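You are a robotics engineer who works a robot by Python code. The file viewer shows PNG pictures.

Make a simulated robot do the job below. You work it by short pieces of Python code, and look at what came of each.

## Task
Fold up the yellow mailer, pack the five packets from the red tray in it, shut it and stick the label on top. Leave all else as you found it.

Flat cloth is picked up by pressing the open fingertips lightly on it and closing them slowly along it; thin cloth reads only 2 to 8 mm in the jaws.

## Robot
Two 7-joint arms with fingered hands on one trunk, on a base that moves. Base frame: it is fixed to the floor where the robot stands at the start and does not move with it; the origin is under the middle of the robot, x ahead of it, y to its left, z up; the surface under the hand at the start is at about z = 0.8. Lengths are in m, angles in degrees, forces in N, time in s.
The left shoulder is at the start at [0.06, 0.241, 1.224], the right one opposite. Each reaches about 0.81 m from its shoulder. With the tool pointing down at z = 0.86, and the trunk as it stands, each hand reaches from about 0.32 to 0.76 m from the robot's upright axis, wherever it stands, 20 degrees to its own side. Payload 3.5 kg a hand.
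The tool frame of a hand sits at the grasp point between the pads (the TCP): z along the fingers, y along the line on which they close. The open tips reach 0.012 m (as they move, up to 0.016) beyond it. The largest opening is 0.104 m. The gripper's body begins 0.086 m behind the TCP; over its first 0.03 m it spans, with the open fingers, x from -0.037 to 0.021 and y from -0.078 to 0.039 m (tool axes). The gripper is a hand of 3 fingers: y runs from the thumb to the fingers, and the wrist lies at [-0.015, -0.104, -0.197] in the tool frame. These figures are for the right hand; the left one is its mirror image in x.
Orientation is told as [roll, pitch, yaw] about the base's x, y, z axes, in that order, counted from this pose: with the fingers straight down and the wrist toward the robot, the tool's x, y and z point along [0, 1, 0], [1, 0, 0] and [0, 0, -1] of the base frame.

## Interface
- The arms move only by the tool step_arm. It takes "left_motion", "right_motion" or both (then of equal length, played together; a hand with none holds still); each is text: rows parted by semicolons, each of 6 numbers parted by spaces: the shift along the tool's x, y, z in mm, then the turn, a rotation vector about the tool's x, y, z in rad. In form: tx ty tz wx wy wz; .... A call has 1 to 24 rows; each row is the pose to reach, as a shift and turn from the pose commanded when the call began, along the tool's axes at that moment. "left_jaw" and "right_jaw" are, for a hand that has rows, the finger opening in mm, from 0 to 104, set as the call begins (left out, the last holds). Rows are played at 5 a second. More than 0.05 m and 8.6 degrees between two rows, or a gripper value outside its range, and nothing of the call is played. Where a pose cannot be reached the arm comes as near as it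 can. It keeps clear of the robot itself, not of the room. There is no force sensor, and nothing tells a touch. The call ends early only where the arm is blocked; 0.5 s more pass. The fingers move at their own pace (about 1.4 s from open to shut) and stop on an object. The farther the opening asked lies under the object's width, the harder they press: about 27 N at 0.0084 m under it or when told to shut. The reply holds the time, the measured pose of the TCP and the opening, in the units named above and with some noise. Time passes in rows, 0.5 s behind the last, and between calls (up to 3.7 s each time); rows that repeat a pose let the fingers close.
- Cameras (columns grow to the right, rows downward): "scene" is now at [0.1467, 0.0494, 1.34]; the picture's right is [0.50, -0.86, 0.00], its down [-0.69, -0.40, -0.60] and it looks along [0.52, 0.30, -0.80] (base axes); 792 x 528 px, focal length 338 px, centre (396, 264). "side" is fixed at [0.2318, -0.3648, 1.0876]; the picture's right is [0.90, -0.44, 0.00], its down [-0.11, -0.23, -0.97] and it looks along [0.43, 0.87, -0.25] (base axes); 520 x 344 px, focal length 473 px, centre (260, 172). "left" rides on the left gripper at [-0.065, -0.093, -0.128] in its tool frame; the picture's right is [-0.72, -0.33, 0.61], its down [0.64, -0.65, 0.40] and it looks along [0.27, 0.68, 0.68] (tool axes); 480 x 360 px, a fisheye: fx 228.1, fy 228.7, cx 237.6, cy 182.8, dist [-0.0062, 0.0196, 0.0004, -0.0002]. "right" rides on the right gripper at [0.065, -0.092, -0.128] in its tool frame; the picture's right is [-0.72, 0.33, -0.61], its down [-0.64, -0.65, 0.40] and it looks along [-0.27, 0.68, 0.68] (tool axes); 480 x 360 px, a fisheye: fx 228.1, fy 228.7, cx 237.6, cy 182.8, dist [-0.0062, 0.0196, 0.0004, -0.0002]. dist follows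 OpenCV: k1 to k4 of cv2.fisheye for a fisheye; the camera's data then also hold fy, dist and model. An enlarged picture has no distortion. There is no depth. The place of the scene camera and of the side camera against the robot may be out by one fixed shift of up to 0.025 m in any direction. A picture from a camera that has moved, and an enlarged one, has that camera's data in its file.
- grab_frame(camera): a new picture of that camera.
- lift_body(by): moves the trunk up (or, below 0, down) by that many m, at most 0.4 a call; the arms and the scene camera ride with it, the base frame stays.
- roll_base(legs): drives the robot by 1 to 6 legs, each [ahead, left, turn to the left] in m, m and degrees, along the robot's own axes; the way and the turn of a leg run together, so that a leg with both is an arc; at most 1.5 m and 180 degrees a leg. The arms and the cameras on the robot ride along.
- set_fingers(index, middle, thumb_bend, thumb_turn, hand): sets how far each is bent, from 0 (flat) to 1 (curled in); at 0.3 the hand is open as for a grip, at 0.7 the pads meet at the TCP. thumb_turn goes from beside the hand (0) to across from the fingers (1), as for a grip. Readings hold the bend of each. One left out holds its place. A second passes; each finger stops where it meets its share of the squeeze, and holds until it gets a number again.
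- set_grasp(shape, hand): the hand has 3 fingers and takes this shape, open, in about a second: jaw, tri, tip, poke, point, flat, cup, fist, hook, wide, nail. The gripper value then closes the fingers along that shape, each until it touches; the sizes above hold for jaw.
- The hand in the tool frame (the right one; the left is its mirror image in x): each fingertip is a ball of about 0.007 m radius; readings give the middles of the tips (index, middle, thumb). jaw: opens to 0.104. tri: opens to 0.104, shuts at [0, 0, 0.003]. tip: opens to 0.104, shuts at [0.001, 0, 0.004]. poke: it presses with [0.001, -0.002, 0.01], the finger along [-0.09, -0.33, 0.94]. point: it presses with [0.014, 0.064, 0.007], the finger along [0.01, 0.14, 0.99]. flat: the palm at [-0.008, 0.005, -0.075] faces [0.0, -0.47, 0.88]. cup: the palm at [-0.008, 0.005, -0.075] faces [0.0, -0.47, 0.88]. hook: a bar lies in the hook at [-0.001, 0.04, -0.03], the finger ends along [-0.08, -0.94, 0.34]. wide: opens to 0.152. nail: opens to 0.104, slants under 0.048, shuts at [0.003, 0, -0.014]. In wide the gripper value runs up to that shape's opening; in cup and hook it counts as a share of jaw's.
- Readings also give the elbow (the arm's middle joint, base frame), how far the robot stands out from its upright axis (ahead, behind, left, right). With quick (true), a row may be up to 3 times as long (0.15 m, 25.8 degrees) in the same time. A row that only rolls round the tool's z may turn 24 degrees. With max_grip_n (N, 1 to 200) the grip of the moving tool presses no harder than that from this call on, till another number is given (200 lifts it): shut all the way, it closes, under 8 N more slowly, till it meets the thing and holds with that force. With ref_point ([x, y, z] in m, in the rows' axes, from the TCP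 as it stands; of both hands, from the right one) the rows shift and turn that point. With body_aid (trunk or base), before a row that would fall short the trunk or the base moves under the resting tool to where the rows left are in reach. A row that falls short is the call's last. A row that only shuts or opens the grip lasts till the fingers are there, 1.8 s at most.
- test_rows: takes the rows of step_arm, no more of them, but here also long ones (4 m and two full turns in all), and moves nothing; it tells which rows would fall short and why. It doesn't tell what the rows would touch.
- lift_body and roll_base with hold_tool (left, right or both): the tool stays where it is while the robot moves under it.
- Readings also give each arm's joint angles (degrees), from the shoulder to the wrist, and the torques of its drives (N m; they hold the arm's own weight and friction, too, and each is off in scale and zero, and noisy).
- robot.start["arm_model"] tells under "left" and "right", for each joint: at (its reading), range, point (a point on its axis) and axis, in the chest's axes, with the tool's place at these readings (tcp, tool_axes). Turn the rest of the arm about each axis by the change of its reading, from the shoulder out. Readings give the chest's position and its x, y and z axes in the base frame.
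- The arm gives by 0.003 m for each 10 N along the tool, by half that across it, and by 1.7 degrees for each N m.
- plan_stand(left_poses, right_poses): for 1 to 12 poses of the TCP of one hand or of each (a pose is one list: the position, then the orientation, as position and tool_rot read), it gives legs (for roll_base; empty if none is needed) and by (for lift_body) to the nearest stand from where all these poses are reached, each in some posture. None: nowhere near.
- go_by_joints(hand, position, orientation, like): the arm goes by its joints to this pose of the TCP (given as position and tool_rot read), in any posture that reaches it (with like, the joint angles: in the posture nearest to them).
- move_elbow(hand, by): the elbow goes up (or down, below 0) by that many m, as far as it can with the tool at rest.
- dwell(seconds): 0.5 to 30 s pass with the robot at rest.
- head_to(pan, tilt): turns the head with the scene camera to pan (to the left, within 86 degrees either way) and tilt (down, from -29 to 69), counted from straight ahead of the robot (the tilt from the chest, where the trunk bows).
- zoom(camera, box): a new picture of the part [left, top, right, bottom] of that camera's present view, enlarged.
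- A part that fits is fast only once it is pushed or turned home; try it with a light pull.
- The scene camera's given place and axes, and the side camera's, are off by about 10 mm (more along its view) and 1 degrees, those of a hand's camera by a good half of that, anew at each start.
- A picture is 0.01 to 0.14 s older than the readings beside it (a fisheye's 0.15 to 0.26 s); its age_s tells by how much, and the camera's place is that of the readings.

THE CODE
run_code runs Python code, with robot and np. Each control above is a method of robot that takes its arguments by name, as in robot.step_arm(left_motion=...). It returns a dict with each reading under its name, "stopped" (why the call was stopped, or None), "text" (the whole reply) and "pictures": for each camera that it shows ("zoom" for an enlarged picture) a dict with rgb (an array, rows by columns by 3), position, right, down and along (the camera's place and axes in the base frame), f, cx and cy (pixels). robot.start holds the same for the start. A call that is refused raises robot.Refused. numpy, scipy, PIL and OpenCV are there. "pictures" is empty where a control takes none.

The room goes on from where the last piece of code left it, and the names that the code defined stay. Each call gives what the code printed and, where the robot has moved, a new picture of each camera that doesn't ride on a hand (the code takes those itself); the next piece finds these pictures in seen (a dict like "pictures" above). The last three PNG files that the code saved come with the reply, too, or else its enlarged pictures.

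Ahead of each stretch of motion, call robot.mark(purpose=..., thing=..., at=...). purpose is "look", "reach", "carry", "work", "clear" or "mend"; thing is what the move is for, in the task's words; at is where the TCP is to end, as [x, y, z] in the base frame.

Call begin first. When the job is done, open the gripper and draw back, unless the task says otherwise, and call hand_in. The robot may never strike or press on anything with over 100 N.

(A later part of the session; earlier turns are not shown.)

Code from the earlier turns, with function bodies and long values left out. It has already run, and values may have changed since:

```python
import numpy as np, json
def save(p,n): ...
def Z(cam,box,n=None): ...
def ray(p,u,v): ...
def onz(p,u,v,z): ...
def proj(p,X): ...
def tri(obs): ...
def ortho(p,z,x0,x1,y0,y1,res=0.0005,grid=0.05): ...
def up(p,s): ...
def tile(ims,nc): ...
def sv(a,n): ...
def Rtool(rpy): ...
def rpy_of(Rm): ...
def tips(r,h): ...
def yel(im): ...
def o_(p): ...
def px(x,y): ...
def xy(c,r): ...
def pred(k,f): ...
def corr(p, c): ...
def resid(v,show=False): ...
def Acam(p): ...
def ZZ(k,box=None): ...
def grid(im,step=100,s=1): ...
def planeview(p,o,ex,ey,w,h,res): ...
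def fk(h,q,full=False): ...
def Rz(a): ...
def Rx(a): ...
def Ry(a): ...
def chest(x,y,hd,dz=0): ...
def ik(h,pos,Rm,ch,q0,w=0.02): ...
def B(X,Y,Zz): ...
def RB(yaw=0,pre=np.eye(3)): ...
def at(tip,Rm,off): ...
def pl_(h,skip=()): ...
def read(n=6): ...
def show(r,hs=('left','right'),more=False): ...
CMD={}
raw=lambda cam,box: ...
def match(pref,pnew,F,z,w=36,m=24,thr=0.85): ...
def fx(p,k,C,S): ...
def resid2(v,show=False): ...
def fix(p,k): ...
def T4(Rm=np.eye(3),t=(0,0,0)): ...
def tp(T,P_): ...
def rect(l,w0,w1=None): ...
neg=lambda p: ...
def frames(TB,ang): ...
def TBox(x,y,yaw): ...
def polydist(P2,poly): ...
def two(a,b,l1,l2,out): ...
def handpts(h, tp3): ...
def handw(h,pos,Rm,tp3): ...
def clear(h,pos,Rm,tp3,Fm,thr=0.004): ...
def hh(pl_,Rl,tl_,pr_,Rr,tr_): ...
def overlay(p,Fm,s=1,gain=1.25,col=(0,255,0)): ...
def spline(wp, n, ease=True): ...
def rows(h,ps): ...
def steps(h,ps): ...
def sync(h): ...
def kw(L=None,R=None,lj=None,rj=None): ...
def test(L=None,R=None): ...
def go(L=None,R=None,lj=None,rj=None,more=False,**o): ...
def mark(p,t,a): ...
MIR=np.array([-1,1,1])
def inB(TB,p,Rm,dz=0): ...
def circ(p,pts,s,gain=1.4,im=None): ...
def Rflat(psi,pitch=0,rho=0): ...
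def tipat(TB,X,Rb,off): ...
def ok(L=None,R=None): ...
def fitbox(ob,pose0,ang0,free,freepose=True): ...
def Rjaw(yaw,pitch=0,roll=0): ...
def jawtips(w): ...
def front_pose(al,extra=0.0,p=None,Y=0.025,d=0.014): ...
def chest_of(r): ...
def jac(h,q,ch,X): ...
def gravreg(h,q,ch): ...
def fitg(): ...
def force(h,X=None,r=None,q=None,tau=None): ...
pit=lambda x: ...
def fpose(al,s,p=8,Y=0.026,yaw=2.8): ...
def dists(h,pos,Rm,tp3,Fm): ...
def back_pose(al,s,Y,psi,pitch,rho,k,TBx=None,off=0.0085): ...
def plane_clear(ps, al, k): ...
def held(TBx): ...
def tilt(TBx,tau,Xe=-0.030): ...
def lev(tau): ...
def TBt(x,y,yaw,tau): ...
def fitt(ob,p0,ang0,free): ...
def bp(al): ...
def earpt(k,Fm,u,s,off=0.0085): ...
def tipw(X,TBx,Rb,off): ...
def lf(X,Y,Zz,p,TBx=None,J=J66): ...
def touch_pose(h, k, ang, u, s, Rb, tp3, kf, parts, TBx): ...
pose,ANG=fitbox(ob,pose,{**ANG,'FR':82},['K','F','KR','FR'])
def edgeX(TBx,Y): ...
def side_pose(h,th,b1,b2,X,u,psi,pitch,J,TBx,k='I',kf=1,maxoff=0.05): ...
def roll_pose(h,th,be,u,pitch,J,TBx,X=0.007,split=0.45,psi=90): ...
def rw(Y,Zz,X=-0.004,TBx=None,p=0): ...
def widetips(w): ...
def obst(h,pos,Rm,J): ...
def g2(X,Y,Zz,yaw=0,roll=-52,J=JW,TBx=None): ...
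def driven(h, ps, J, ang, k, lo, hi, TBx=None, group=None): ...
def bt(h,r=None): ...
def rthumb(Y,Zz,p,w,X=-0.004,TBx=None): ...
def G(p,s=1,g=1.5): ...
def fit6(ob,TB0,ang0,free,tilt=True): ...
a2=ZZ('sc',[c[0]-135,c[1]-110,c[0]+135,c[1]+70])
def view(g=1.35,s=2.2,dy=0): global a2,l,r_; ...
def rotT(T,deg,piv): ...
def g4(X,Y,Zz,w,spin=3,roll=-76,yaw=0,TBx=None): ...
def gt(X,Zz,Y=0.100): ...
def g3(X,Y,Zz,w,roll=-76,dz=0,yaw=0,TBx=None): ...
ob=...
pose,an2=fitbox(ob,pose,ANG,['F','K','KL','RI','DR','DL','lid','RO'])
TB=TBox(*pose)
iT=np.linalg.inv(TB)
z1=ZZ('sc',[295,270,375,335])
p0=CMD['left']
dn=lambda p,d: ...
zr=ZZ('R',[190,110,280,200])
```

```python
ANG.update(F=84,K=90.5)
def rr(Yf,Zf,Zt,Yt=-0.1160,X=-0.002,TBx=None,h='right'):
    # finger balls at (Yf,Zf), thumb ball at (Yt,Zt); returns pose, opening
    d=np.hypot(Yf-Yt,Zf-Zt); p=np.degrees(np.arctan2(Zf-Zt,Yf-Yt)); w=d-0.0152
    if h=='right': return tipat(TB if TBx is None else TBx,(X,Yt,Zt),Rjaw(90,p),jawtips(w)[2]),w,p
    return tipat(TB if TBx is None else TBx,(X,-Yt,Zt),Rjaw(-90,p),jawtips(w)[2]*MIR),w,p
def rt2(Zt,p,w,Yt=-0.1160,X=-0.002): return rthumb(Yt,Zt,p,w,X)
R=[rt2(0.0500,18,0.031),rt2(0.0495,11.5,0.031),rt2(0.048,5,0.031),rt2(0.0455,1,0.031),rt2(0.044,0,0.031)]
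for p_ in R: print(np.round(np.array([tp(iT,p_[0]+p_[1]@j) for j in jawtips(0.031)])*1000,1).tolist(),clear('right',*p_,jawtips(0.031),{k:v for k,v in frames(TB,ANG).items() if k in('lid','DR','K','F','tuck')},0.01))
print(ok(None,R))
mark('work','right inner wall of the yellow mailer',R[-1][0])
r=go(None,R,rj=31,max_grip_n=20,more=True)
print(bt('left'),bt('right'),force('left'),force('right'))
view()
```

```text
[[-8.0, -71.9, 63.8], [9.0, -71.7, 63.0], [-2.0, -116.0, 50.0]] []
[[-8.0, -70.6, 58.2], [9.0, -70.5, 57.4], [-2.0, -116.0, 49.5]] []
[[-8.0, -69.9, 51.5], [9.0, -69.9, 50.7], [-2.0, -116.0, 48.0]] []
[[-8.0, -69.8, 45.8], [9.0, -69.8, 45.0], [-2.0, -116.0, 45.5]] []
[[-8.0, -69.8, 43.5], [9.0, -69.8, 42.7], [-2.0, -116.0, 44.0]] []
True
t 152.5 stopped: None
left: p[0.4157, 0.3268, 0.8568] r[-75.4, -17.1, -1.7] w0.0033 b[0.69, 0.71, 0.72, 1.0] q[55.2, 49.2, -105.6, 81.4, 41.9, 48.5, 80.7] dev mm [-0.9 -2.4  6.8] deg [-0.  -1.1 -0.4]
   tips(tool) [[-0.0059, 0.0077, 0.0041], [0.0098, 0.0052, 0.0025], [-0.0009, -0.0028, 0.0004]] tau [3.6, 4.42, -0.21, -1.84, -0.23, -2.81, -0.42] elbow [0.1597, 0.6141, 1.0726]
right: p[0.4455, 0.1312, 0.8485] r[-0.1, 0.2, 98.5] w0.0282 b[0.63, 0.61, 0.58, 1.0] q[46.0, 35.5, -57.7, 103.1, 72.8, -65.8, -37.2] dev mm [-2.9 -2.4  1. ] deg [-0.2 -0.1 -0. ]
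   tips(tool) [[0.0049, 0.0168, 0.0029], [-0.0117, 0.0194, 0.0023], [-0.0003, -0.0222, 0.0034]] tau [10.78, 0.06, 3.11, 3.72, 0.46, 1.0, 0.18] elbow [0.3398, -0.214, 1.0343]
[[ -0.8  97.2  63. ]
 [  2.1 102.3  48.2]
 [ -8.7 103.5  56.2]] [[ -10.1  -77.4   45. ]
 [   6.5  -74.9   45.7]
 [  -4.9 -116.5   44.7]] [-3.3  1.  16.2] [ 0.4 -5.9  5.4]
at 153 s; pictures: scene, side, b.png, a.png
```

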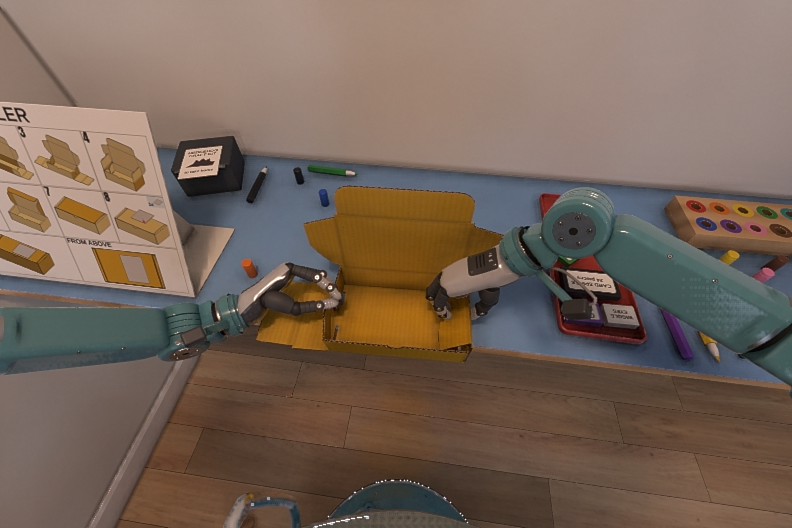

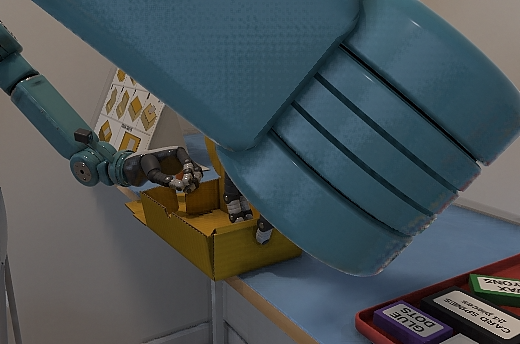

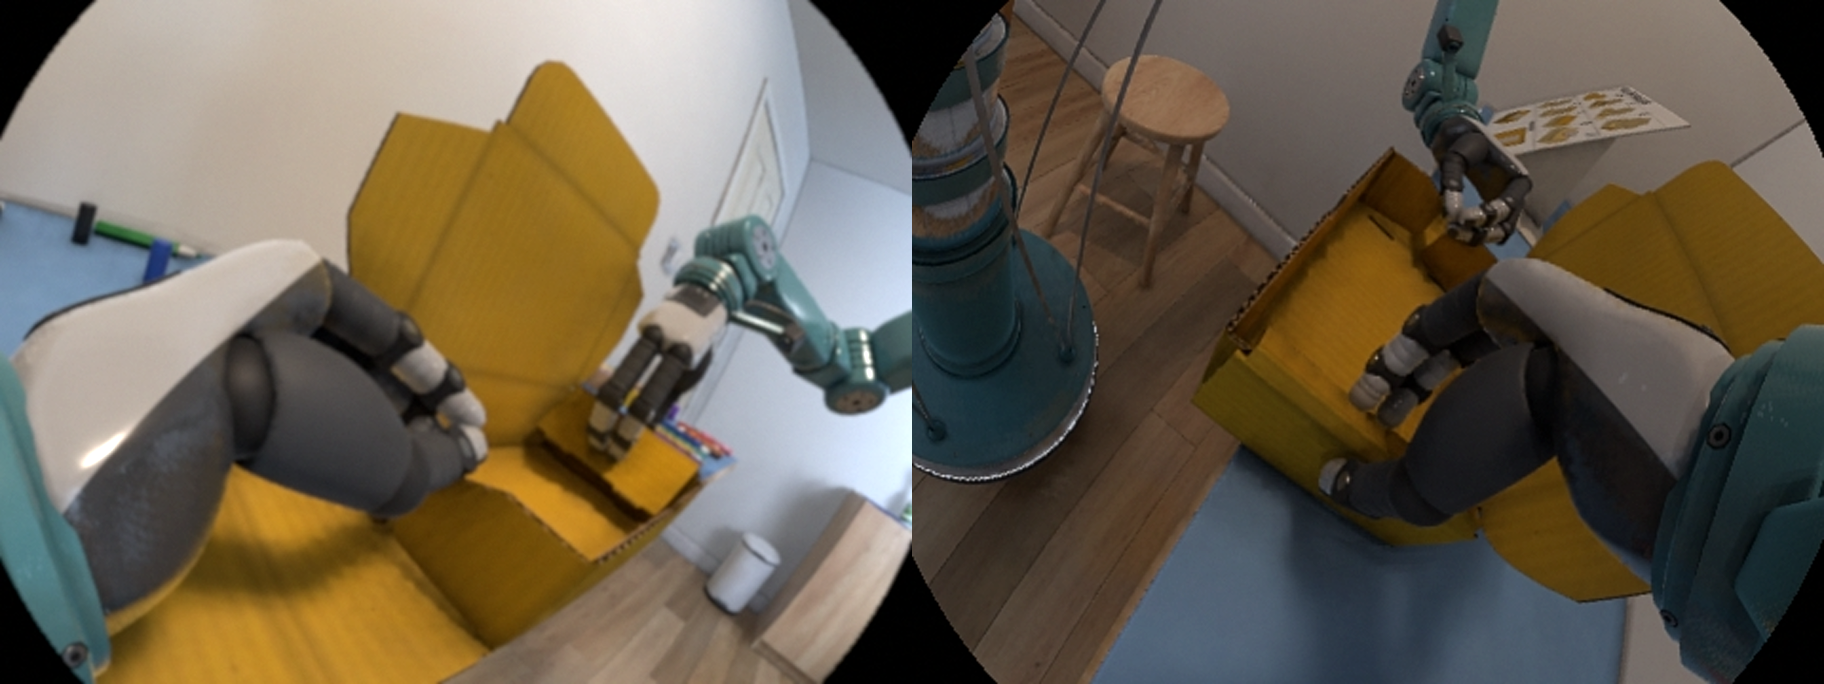

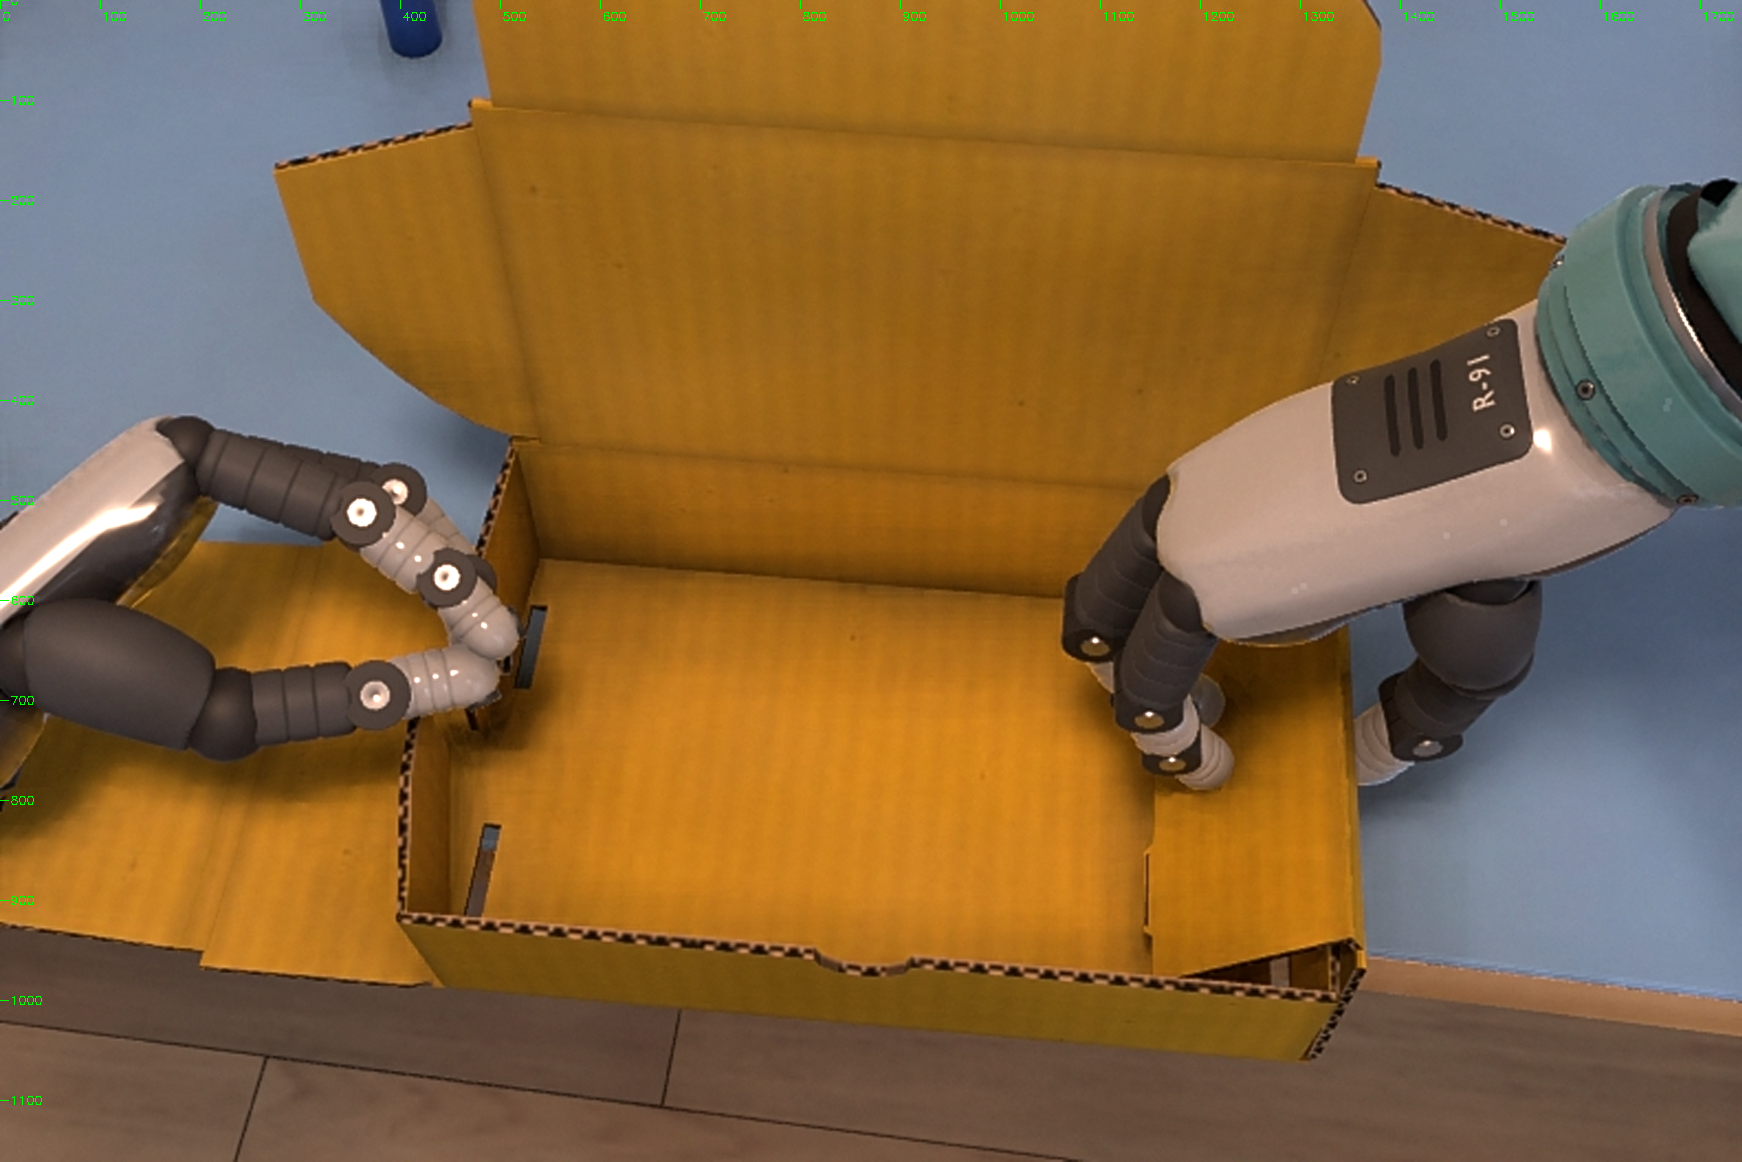

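```python
R=[rt2(0.040,0,0.020,Yt=-0.1165),rt2(0.036,0,0.020,Yt=-0.1162),rt2(0.033,0,0.020,Yt=-0.116)]
r=go(None,R,rj=20,more=True)
print(bt('left'),bt('right'),force('left'),force('right'))
view()
zl=ZZ('L',[270,190,390,310]); zs=ZZ('sd',[130,150,330,290]); sv(tile([G(zl,1.9,1.9),G(zs,1.9,1.9)],2),'c.png')
```

```text
t 153.7 stopped: None
left: p[0.4152, 0.3267, 0.8567] r[-75.4, -17.1, -1.7] w0.0031 b[0.7, 0.71, 0.72, 1.0] q[55.1, 49.2, -105.6, 81.4, 41.9, 48.5, 80.7] dev mm [-1.4 -2.5  6.7] deg [-0.  -1.1 -0.4]
   tips(tool) [[-0.0058, 0.0078, 0.002], [0.0104, 0.0054, 0.0026], [-0.0013, -0.0051, 0.0023]] tau [3.69, 3.95, 0.29, -1.88, -0.15, -2.68, -0.38] elbow [0.1597, 0.6141, 1.0726]
right: p[0.4473, 0.1247, 0.8394] r[-0.2, 0.2, 98.5] w0.0212 b[0.68, 0.67, 0.62, 1.0] q[45.2, 36.1, -57.6, 102.2, 73.1, -64.8, -38.9] dev mm [-1.9 -3.5  2.9] deg [-0.2 -0.2 -0. ]
   tips(tool) [[0.0059, 0.0122, 0.0014], [-0.0107, 0.0125, 0.0022], [0.0002, -0.014, 0.0014]] tau [9.31, 0.11, 2.05, 2.64, 0.01, 0.76, 0.11] elbow [0.338, -0.2154, 1.0308]
[[ -1.   99.2  63.4]
 [  2.  102.2  47.5]
 [-11.7 102.   55.3]] [[ -10.3  -88.7   37.4]
 [   6.3  -88.4   36.7]
 [  -4.6 -114.9   37.5]] [-4.   1.4 15.7] [-0.4 -6.7 10.4]
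at 154 s; pictures: scene, side, b.png, a.png, c.png
```

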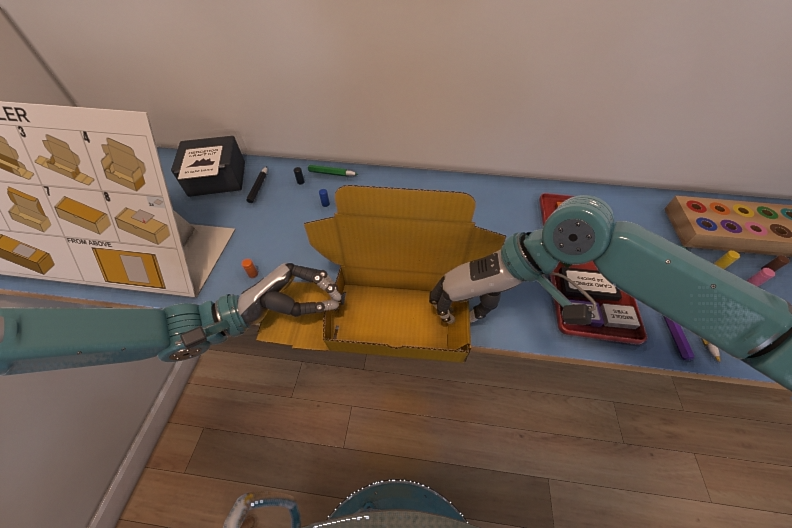

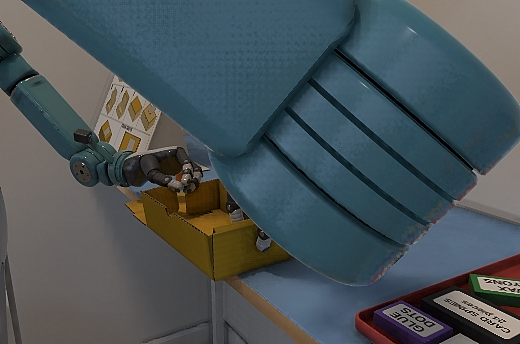

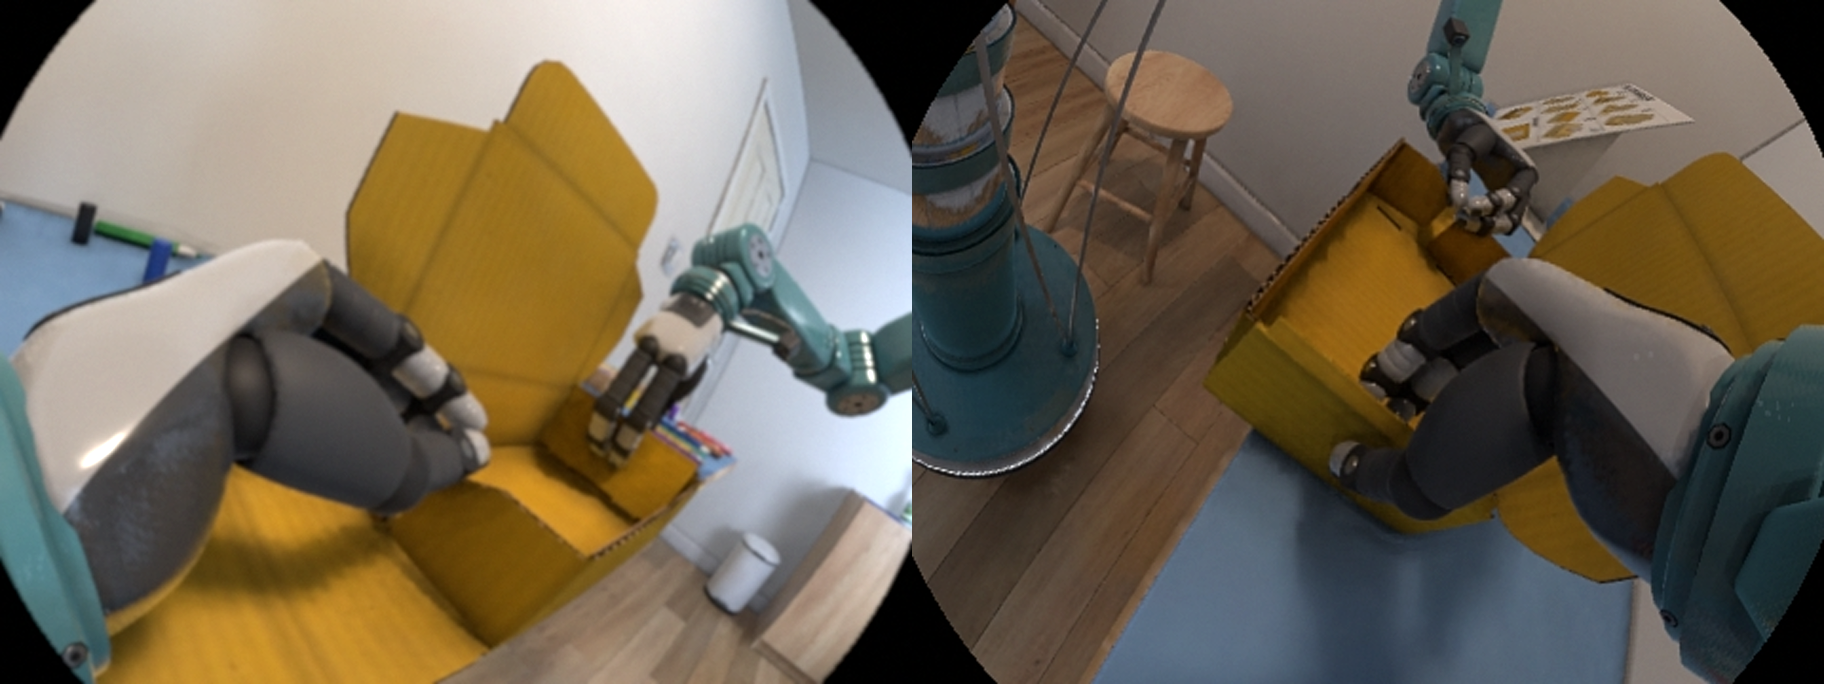

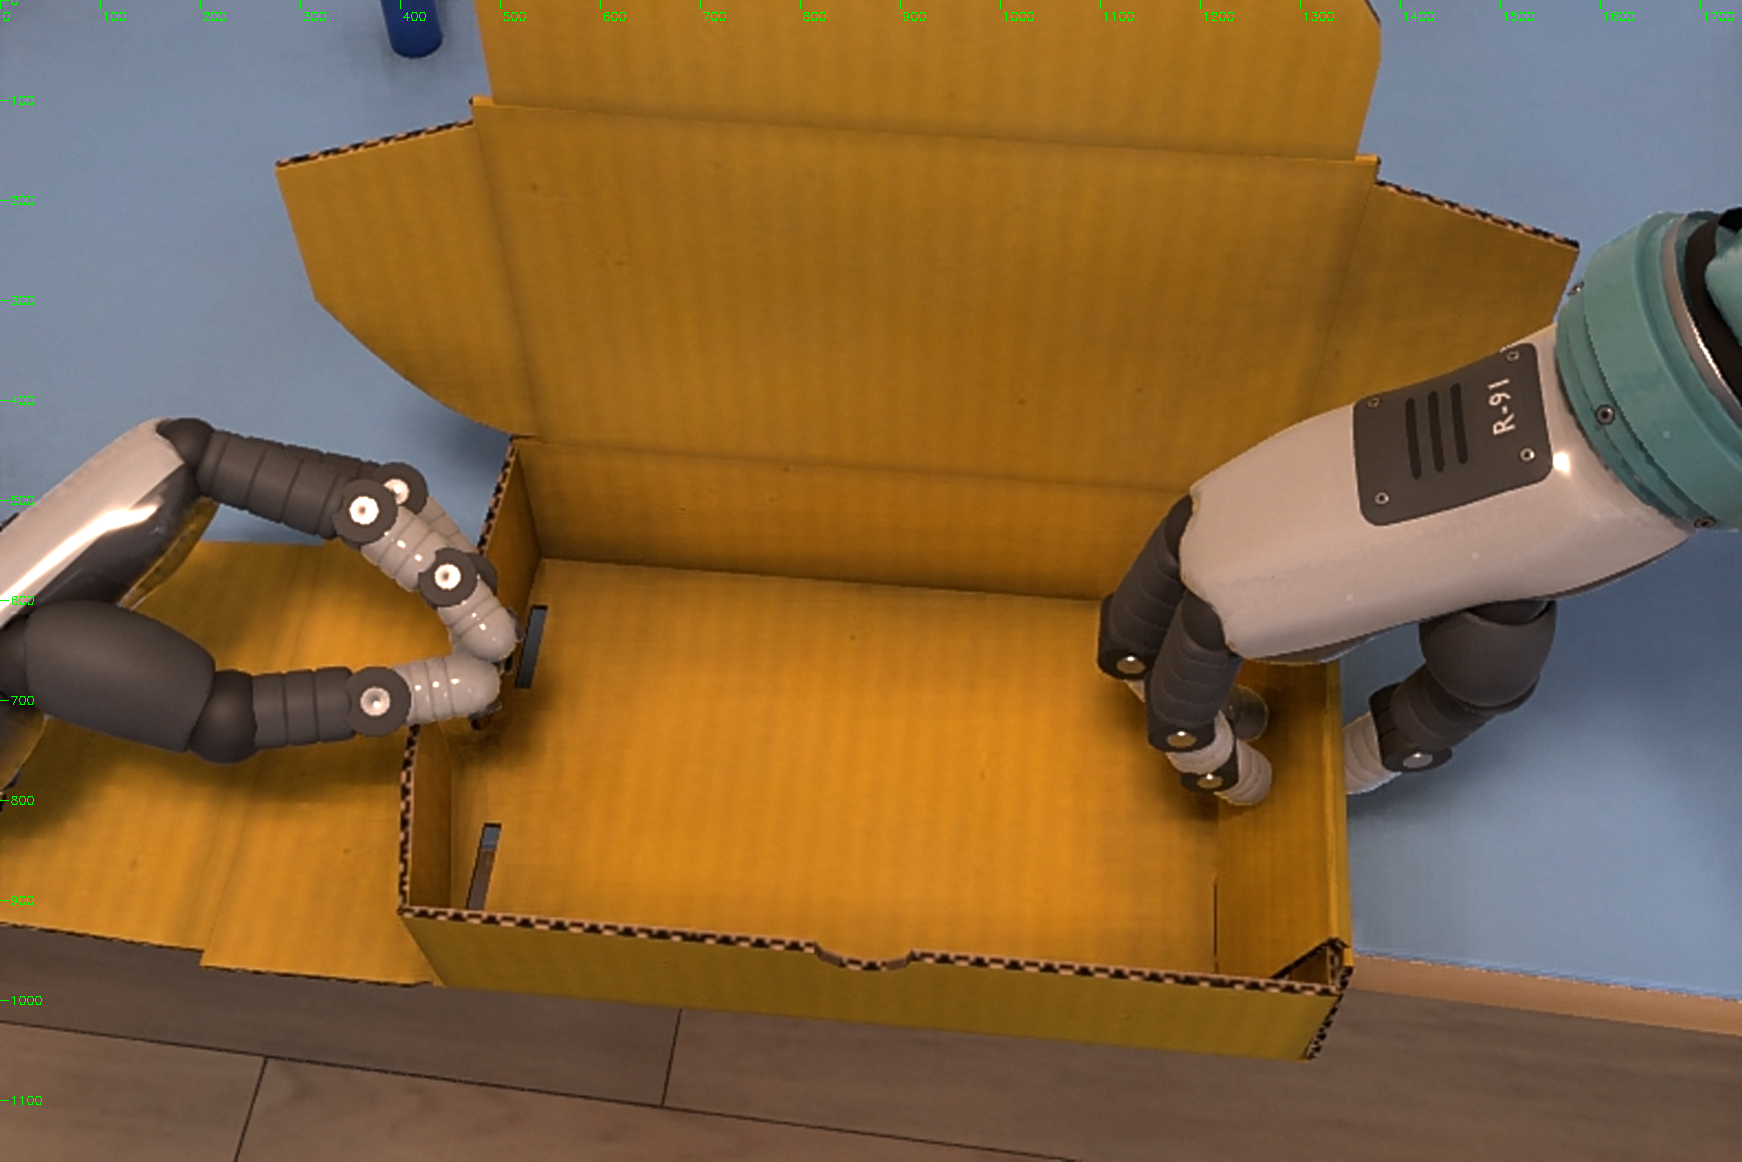

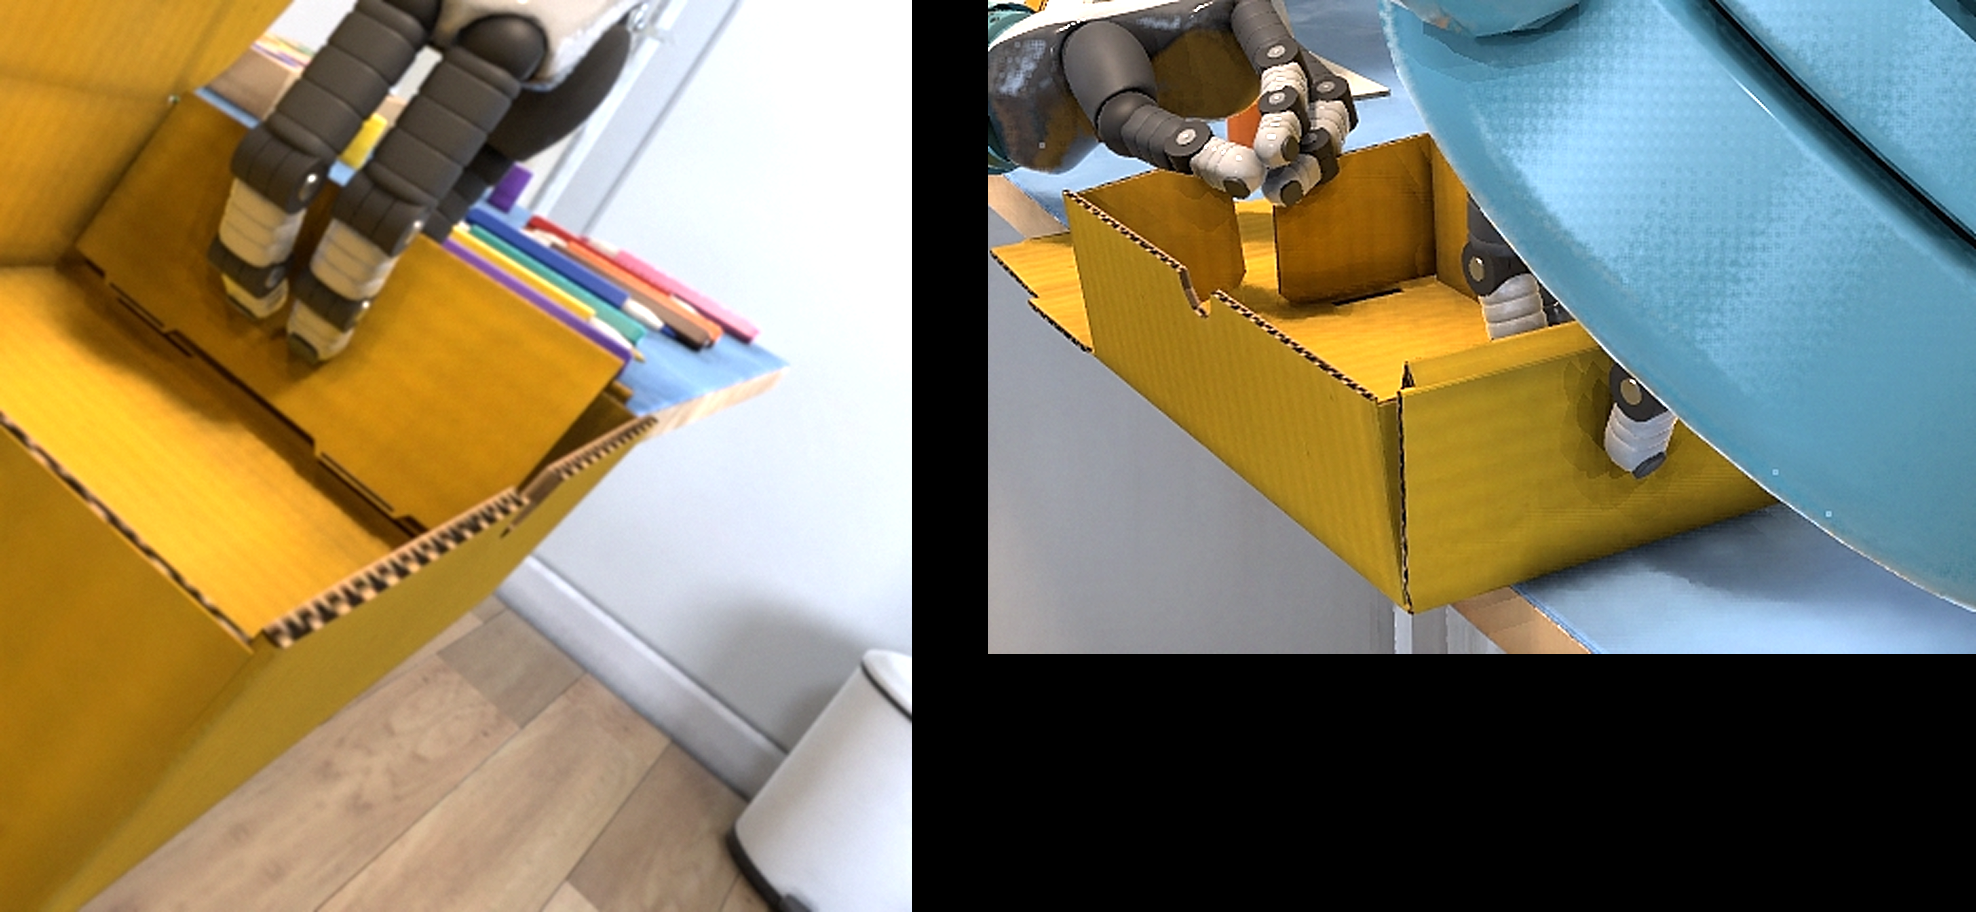

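```python
pZ=inB(TB,np.array([-0.001,-0.1035,0.0345]),Rjaw(90,0))
print(np.round(tp(iT,CMD['right'][0]),4))
r=go(None,spline([CMD['right'],pZ],2)+[pZ],rj=0,max_grip_n=200,more=True)
print(bt('left'),bt('right'),force('left'),force('right'))
def viewR():
    global zl,zs
    view(); zl=ZZ('L',[270,190,390,310]); zs=ZZ('sd',[150,180,300,290]); sv(tile([G(zl,1.9,1.9),G(zs,1.9,1.9)],2),'b.png')
viewR()
```

```text
[-0.002  -0.0978  0.036 ]
t 156.0 stopped: None
left: p[0.4152, 0.3269, 0.8566] r[-75.4, -17.1, -1.7] w0.0012 b[0.7, 0.71, 0.7, 1.0] q[55.1, 49.2, -105.5, 81.5, 41.9, 48.5, 80.6] dev mm [-1.4 -2.3  6.6] deg [-0.  -1.1 -0.4]
   tips(tool) [[-0.0059, 0.0078, 0.0037], [0.0104, 0.0054, 0.0026], [-0.0001, -0.0065, 0.0034]] tau [3.98, 4.16, 0.06, -2.58, -0.03, -2.77, -0.34] elbow [0.1597, 0.6141, 1.0726]
right: p[0.4499, 0.1218, 0.8349] r[-0.1, 0.0, 98.6] w0.0142 b[0.67, 0.67, 0.65, 1.0] q[44.7, 36.4, -57.5, 101.4, 73.7, -64.3, -40.4] dev mm [-1.1 -0.9 -0.1] deg [ 0.  -0.1  0.1]
   tips(tool) [[0.0056, 0.0118, 0.0028], [-0.0107, 0.0125, 0.0022], [0.0001, -0.0099, 0.0009]] tau [13.02, 2.1, 5.52, 3.39, 0.11, 0.46, 0.02] elbow [0.3338, -0.2177, 1.0304]
[[ -1.1  97.7  63. ]
 [  2.  102.4  47.4]
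 [-12.7 101.6  53.5]] [[  -7.8  -92.4   31.6]
 [   8.4  -91.7   32.2]
 [  -2.3 -114.1   33.5]] [-4.5  0.4 16.2] [-1.6 -0.  -0.5]
at 156 s; pictures: scene, side, a.png, b.png
```

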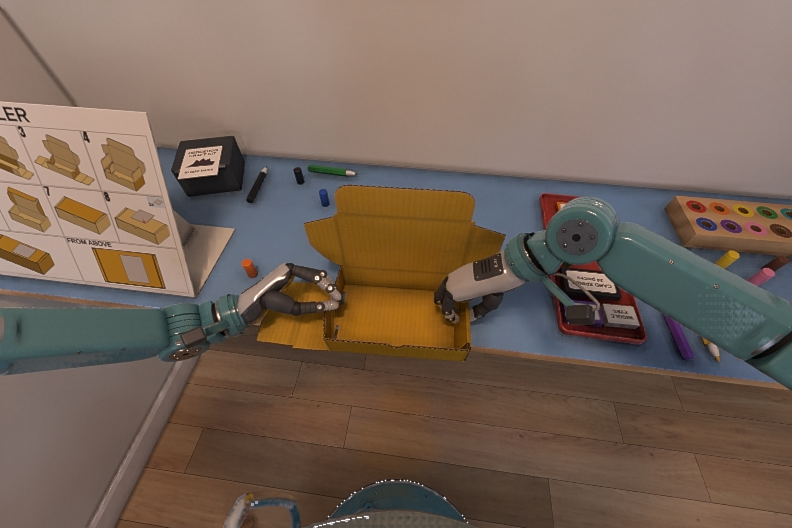

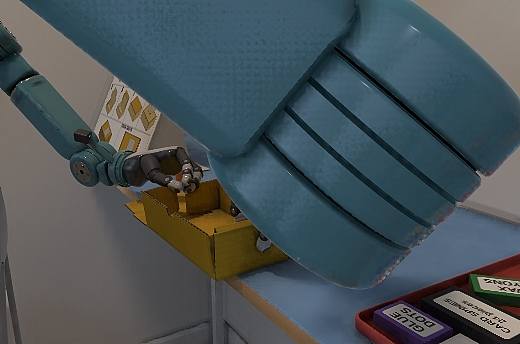

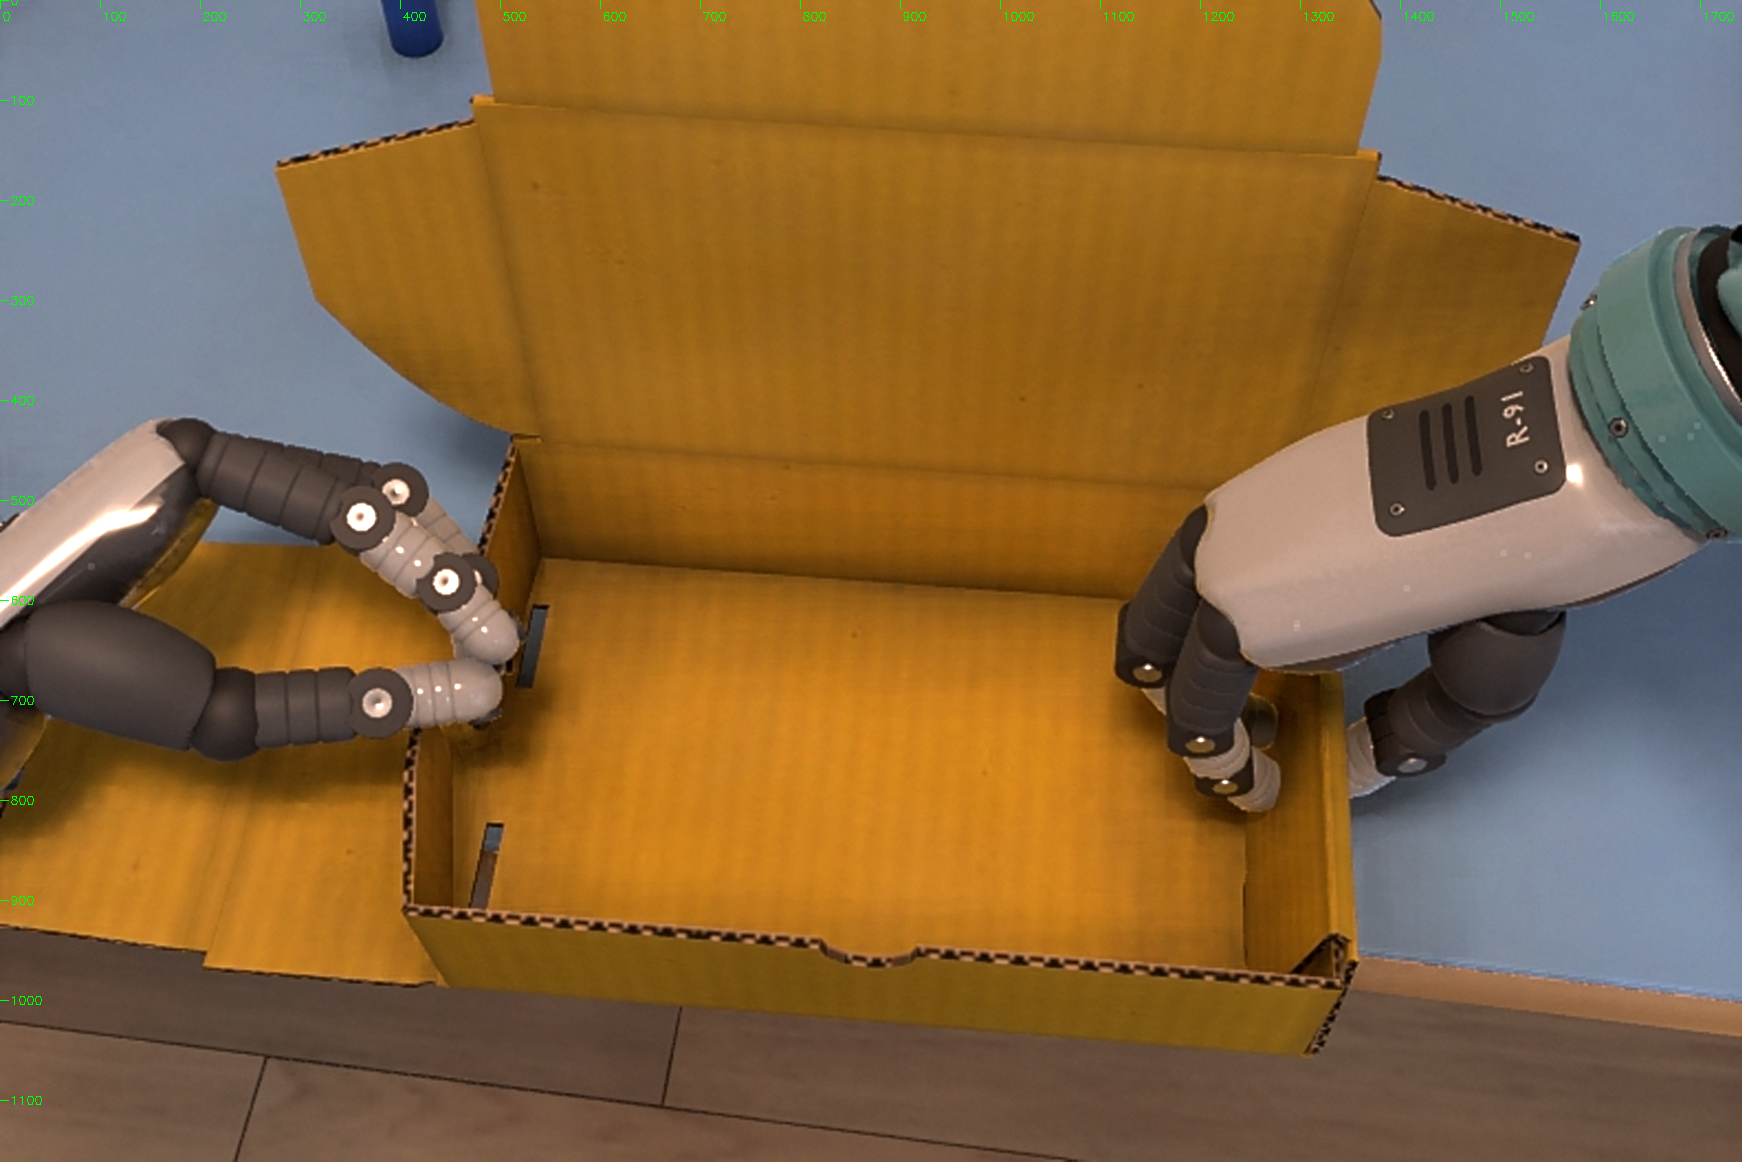

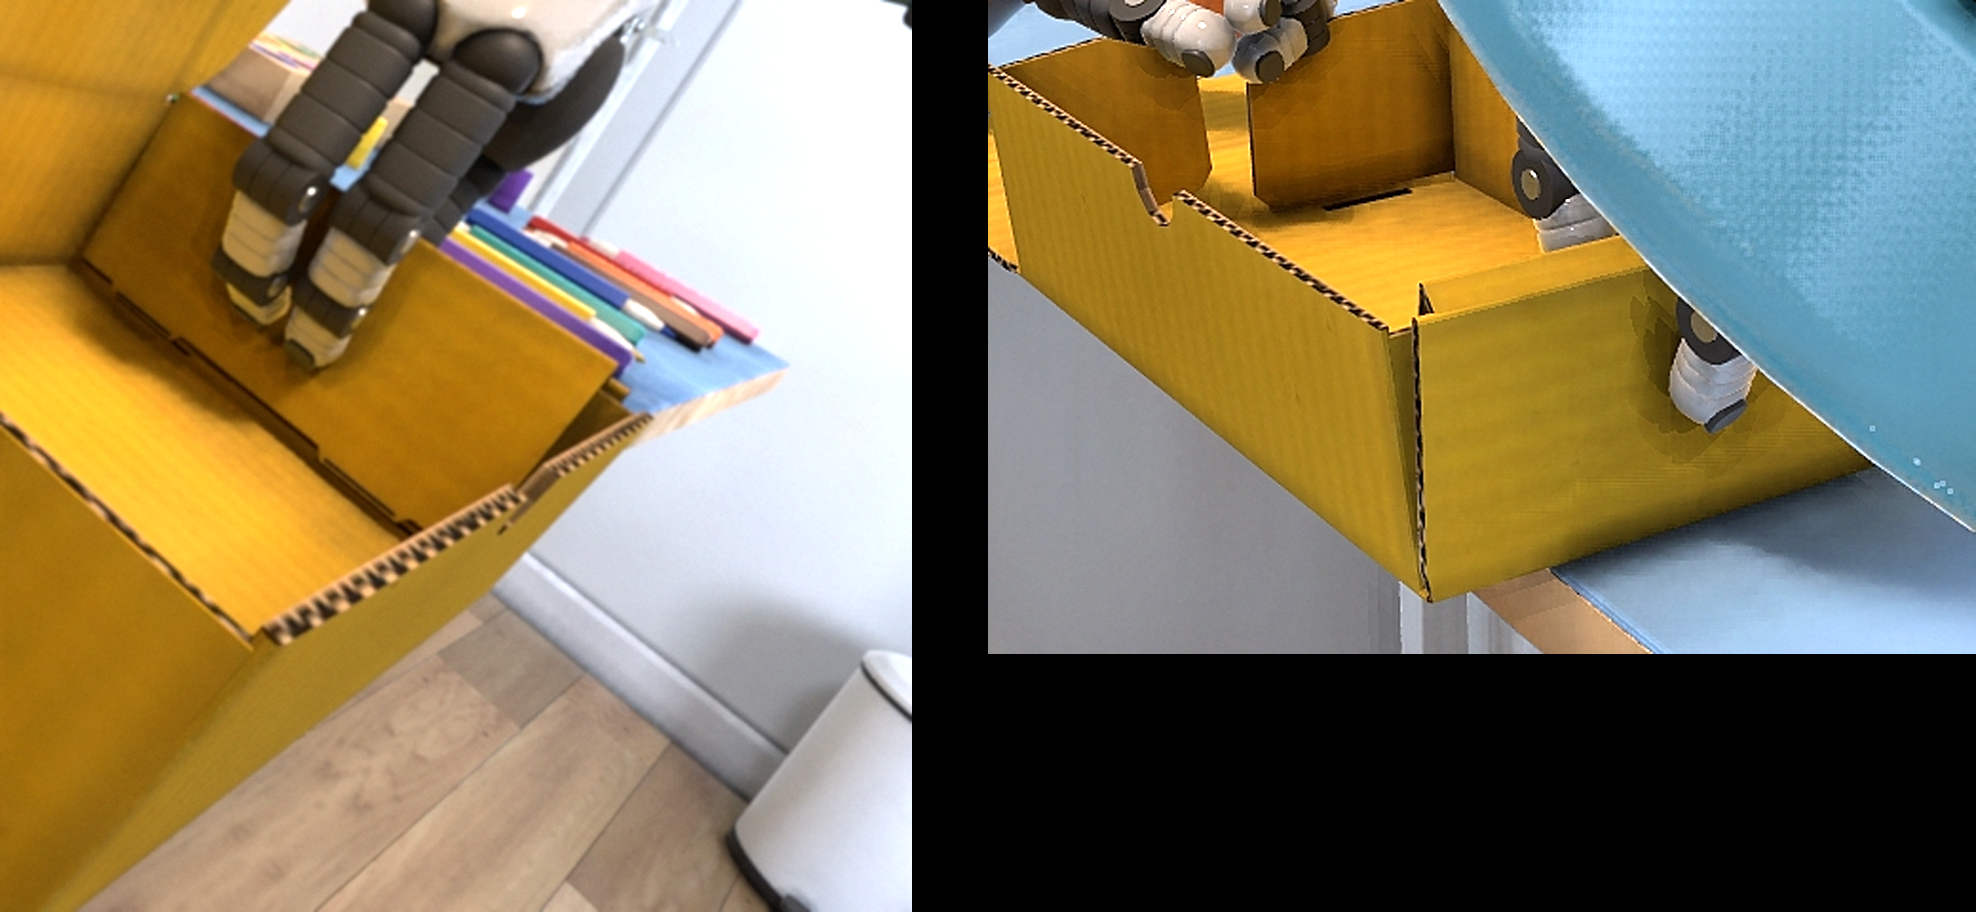

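```python
def rp(Y,Zz,p=0,X=-0.001): return inB(TB,np.array([X,Y,Zz]),Rjaw(90,p))
mark('work','right inner wall of the yellow mailer',rp(-0.1035,0.022)[0])
r=go(None,[rp(-0.1035,0.031),rp(-0.1035,0.0275),rp(-0.1035,0.024)],more=True)
print(bt('left'),bt('right'),force('left'),force('right'))
viewR()
```

```text
t 157.1 stopped: None
left: p[0.4146, 0.3276, 0.8577] r[-75.4, -17.1, -1.7] w0.0013 b[0.7, 0.71, 0.71, 1.0] q[55.1, 49.1, -105.6, 81.3, 41.9, 48.5, 80.7] dev mm [-2.  -1.6  7.7] deg [-0.  -1.1 -0.4]
   tips(tool) [[-0.0059, 0.0078, 0.0037], [0.0105, 0.0061, 0.0032], [-0.0001, -0.0065, 0.0034]] tau [4.07, 4.66, 0.19, -1.91, -0.16, -2.72, -0.41] elbow [0.1597, 0.6141, 1.0726]
right: p[0.4532, 0.1215, 0.8331] r[-0.5, -0.3, 98.4] w0.0136 b[0.68, 0.68, 0.65, 1.0] q[44.4, 36.3, -57.4, 100.8, 73.7, -63.7, -41.1] dev mm [ 2.2 -1.2  8.6] deg [ 0.4 -0.5 -0.1]
   tips(tool) [[0.009, 0.0118, 0.0027], [-0.0114, 0.0122, 0.0015], [0.0001, -0.0108, 0.0009]] tau [6.08, 1.9, -0.17, -0.14, -0.68, -0.24, -0.05] elbow [0.3268, -0.217, 1.0294]
[[ -1.6  98.5  64.1]
 [  2.2 102.5  48.5]
 [-13.2 102.4  54.6]] [[  -8.   -93.1   29.9]
 [  12.4  -92.8   31.3]
 [   0.9 -115.8   31.6]] [-3.7  0.5 15.6] [-0.9 -4.9 19.4]
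at 157 s; pictures: scene, side, a.png, b.png
```

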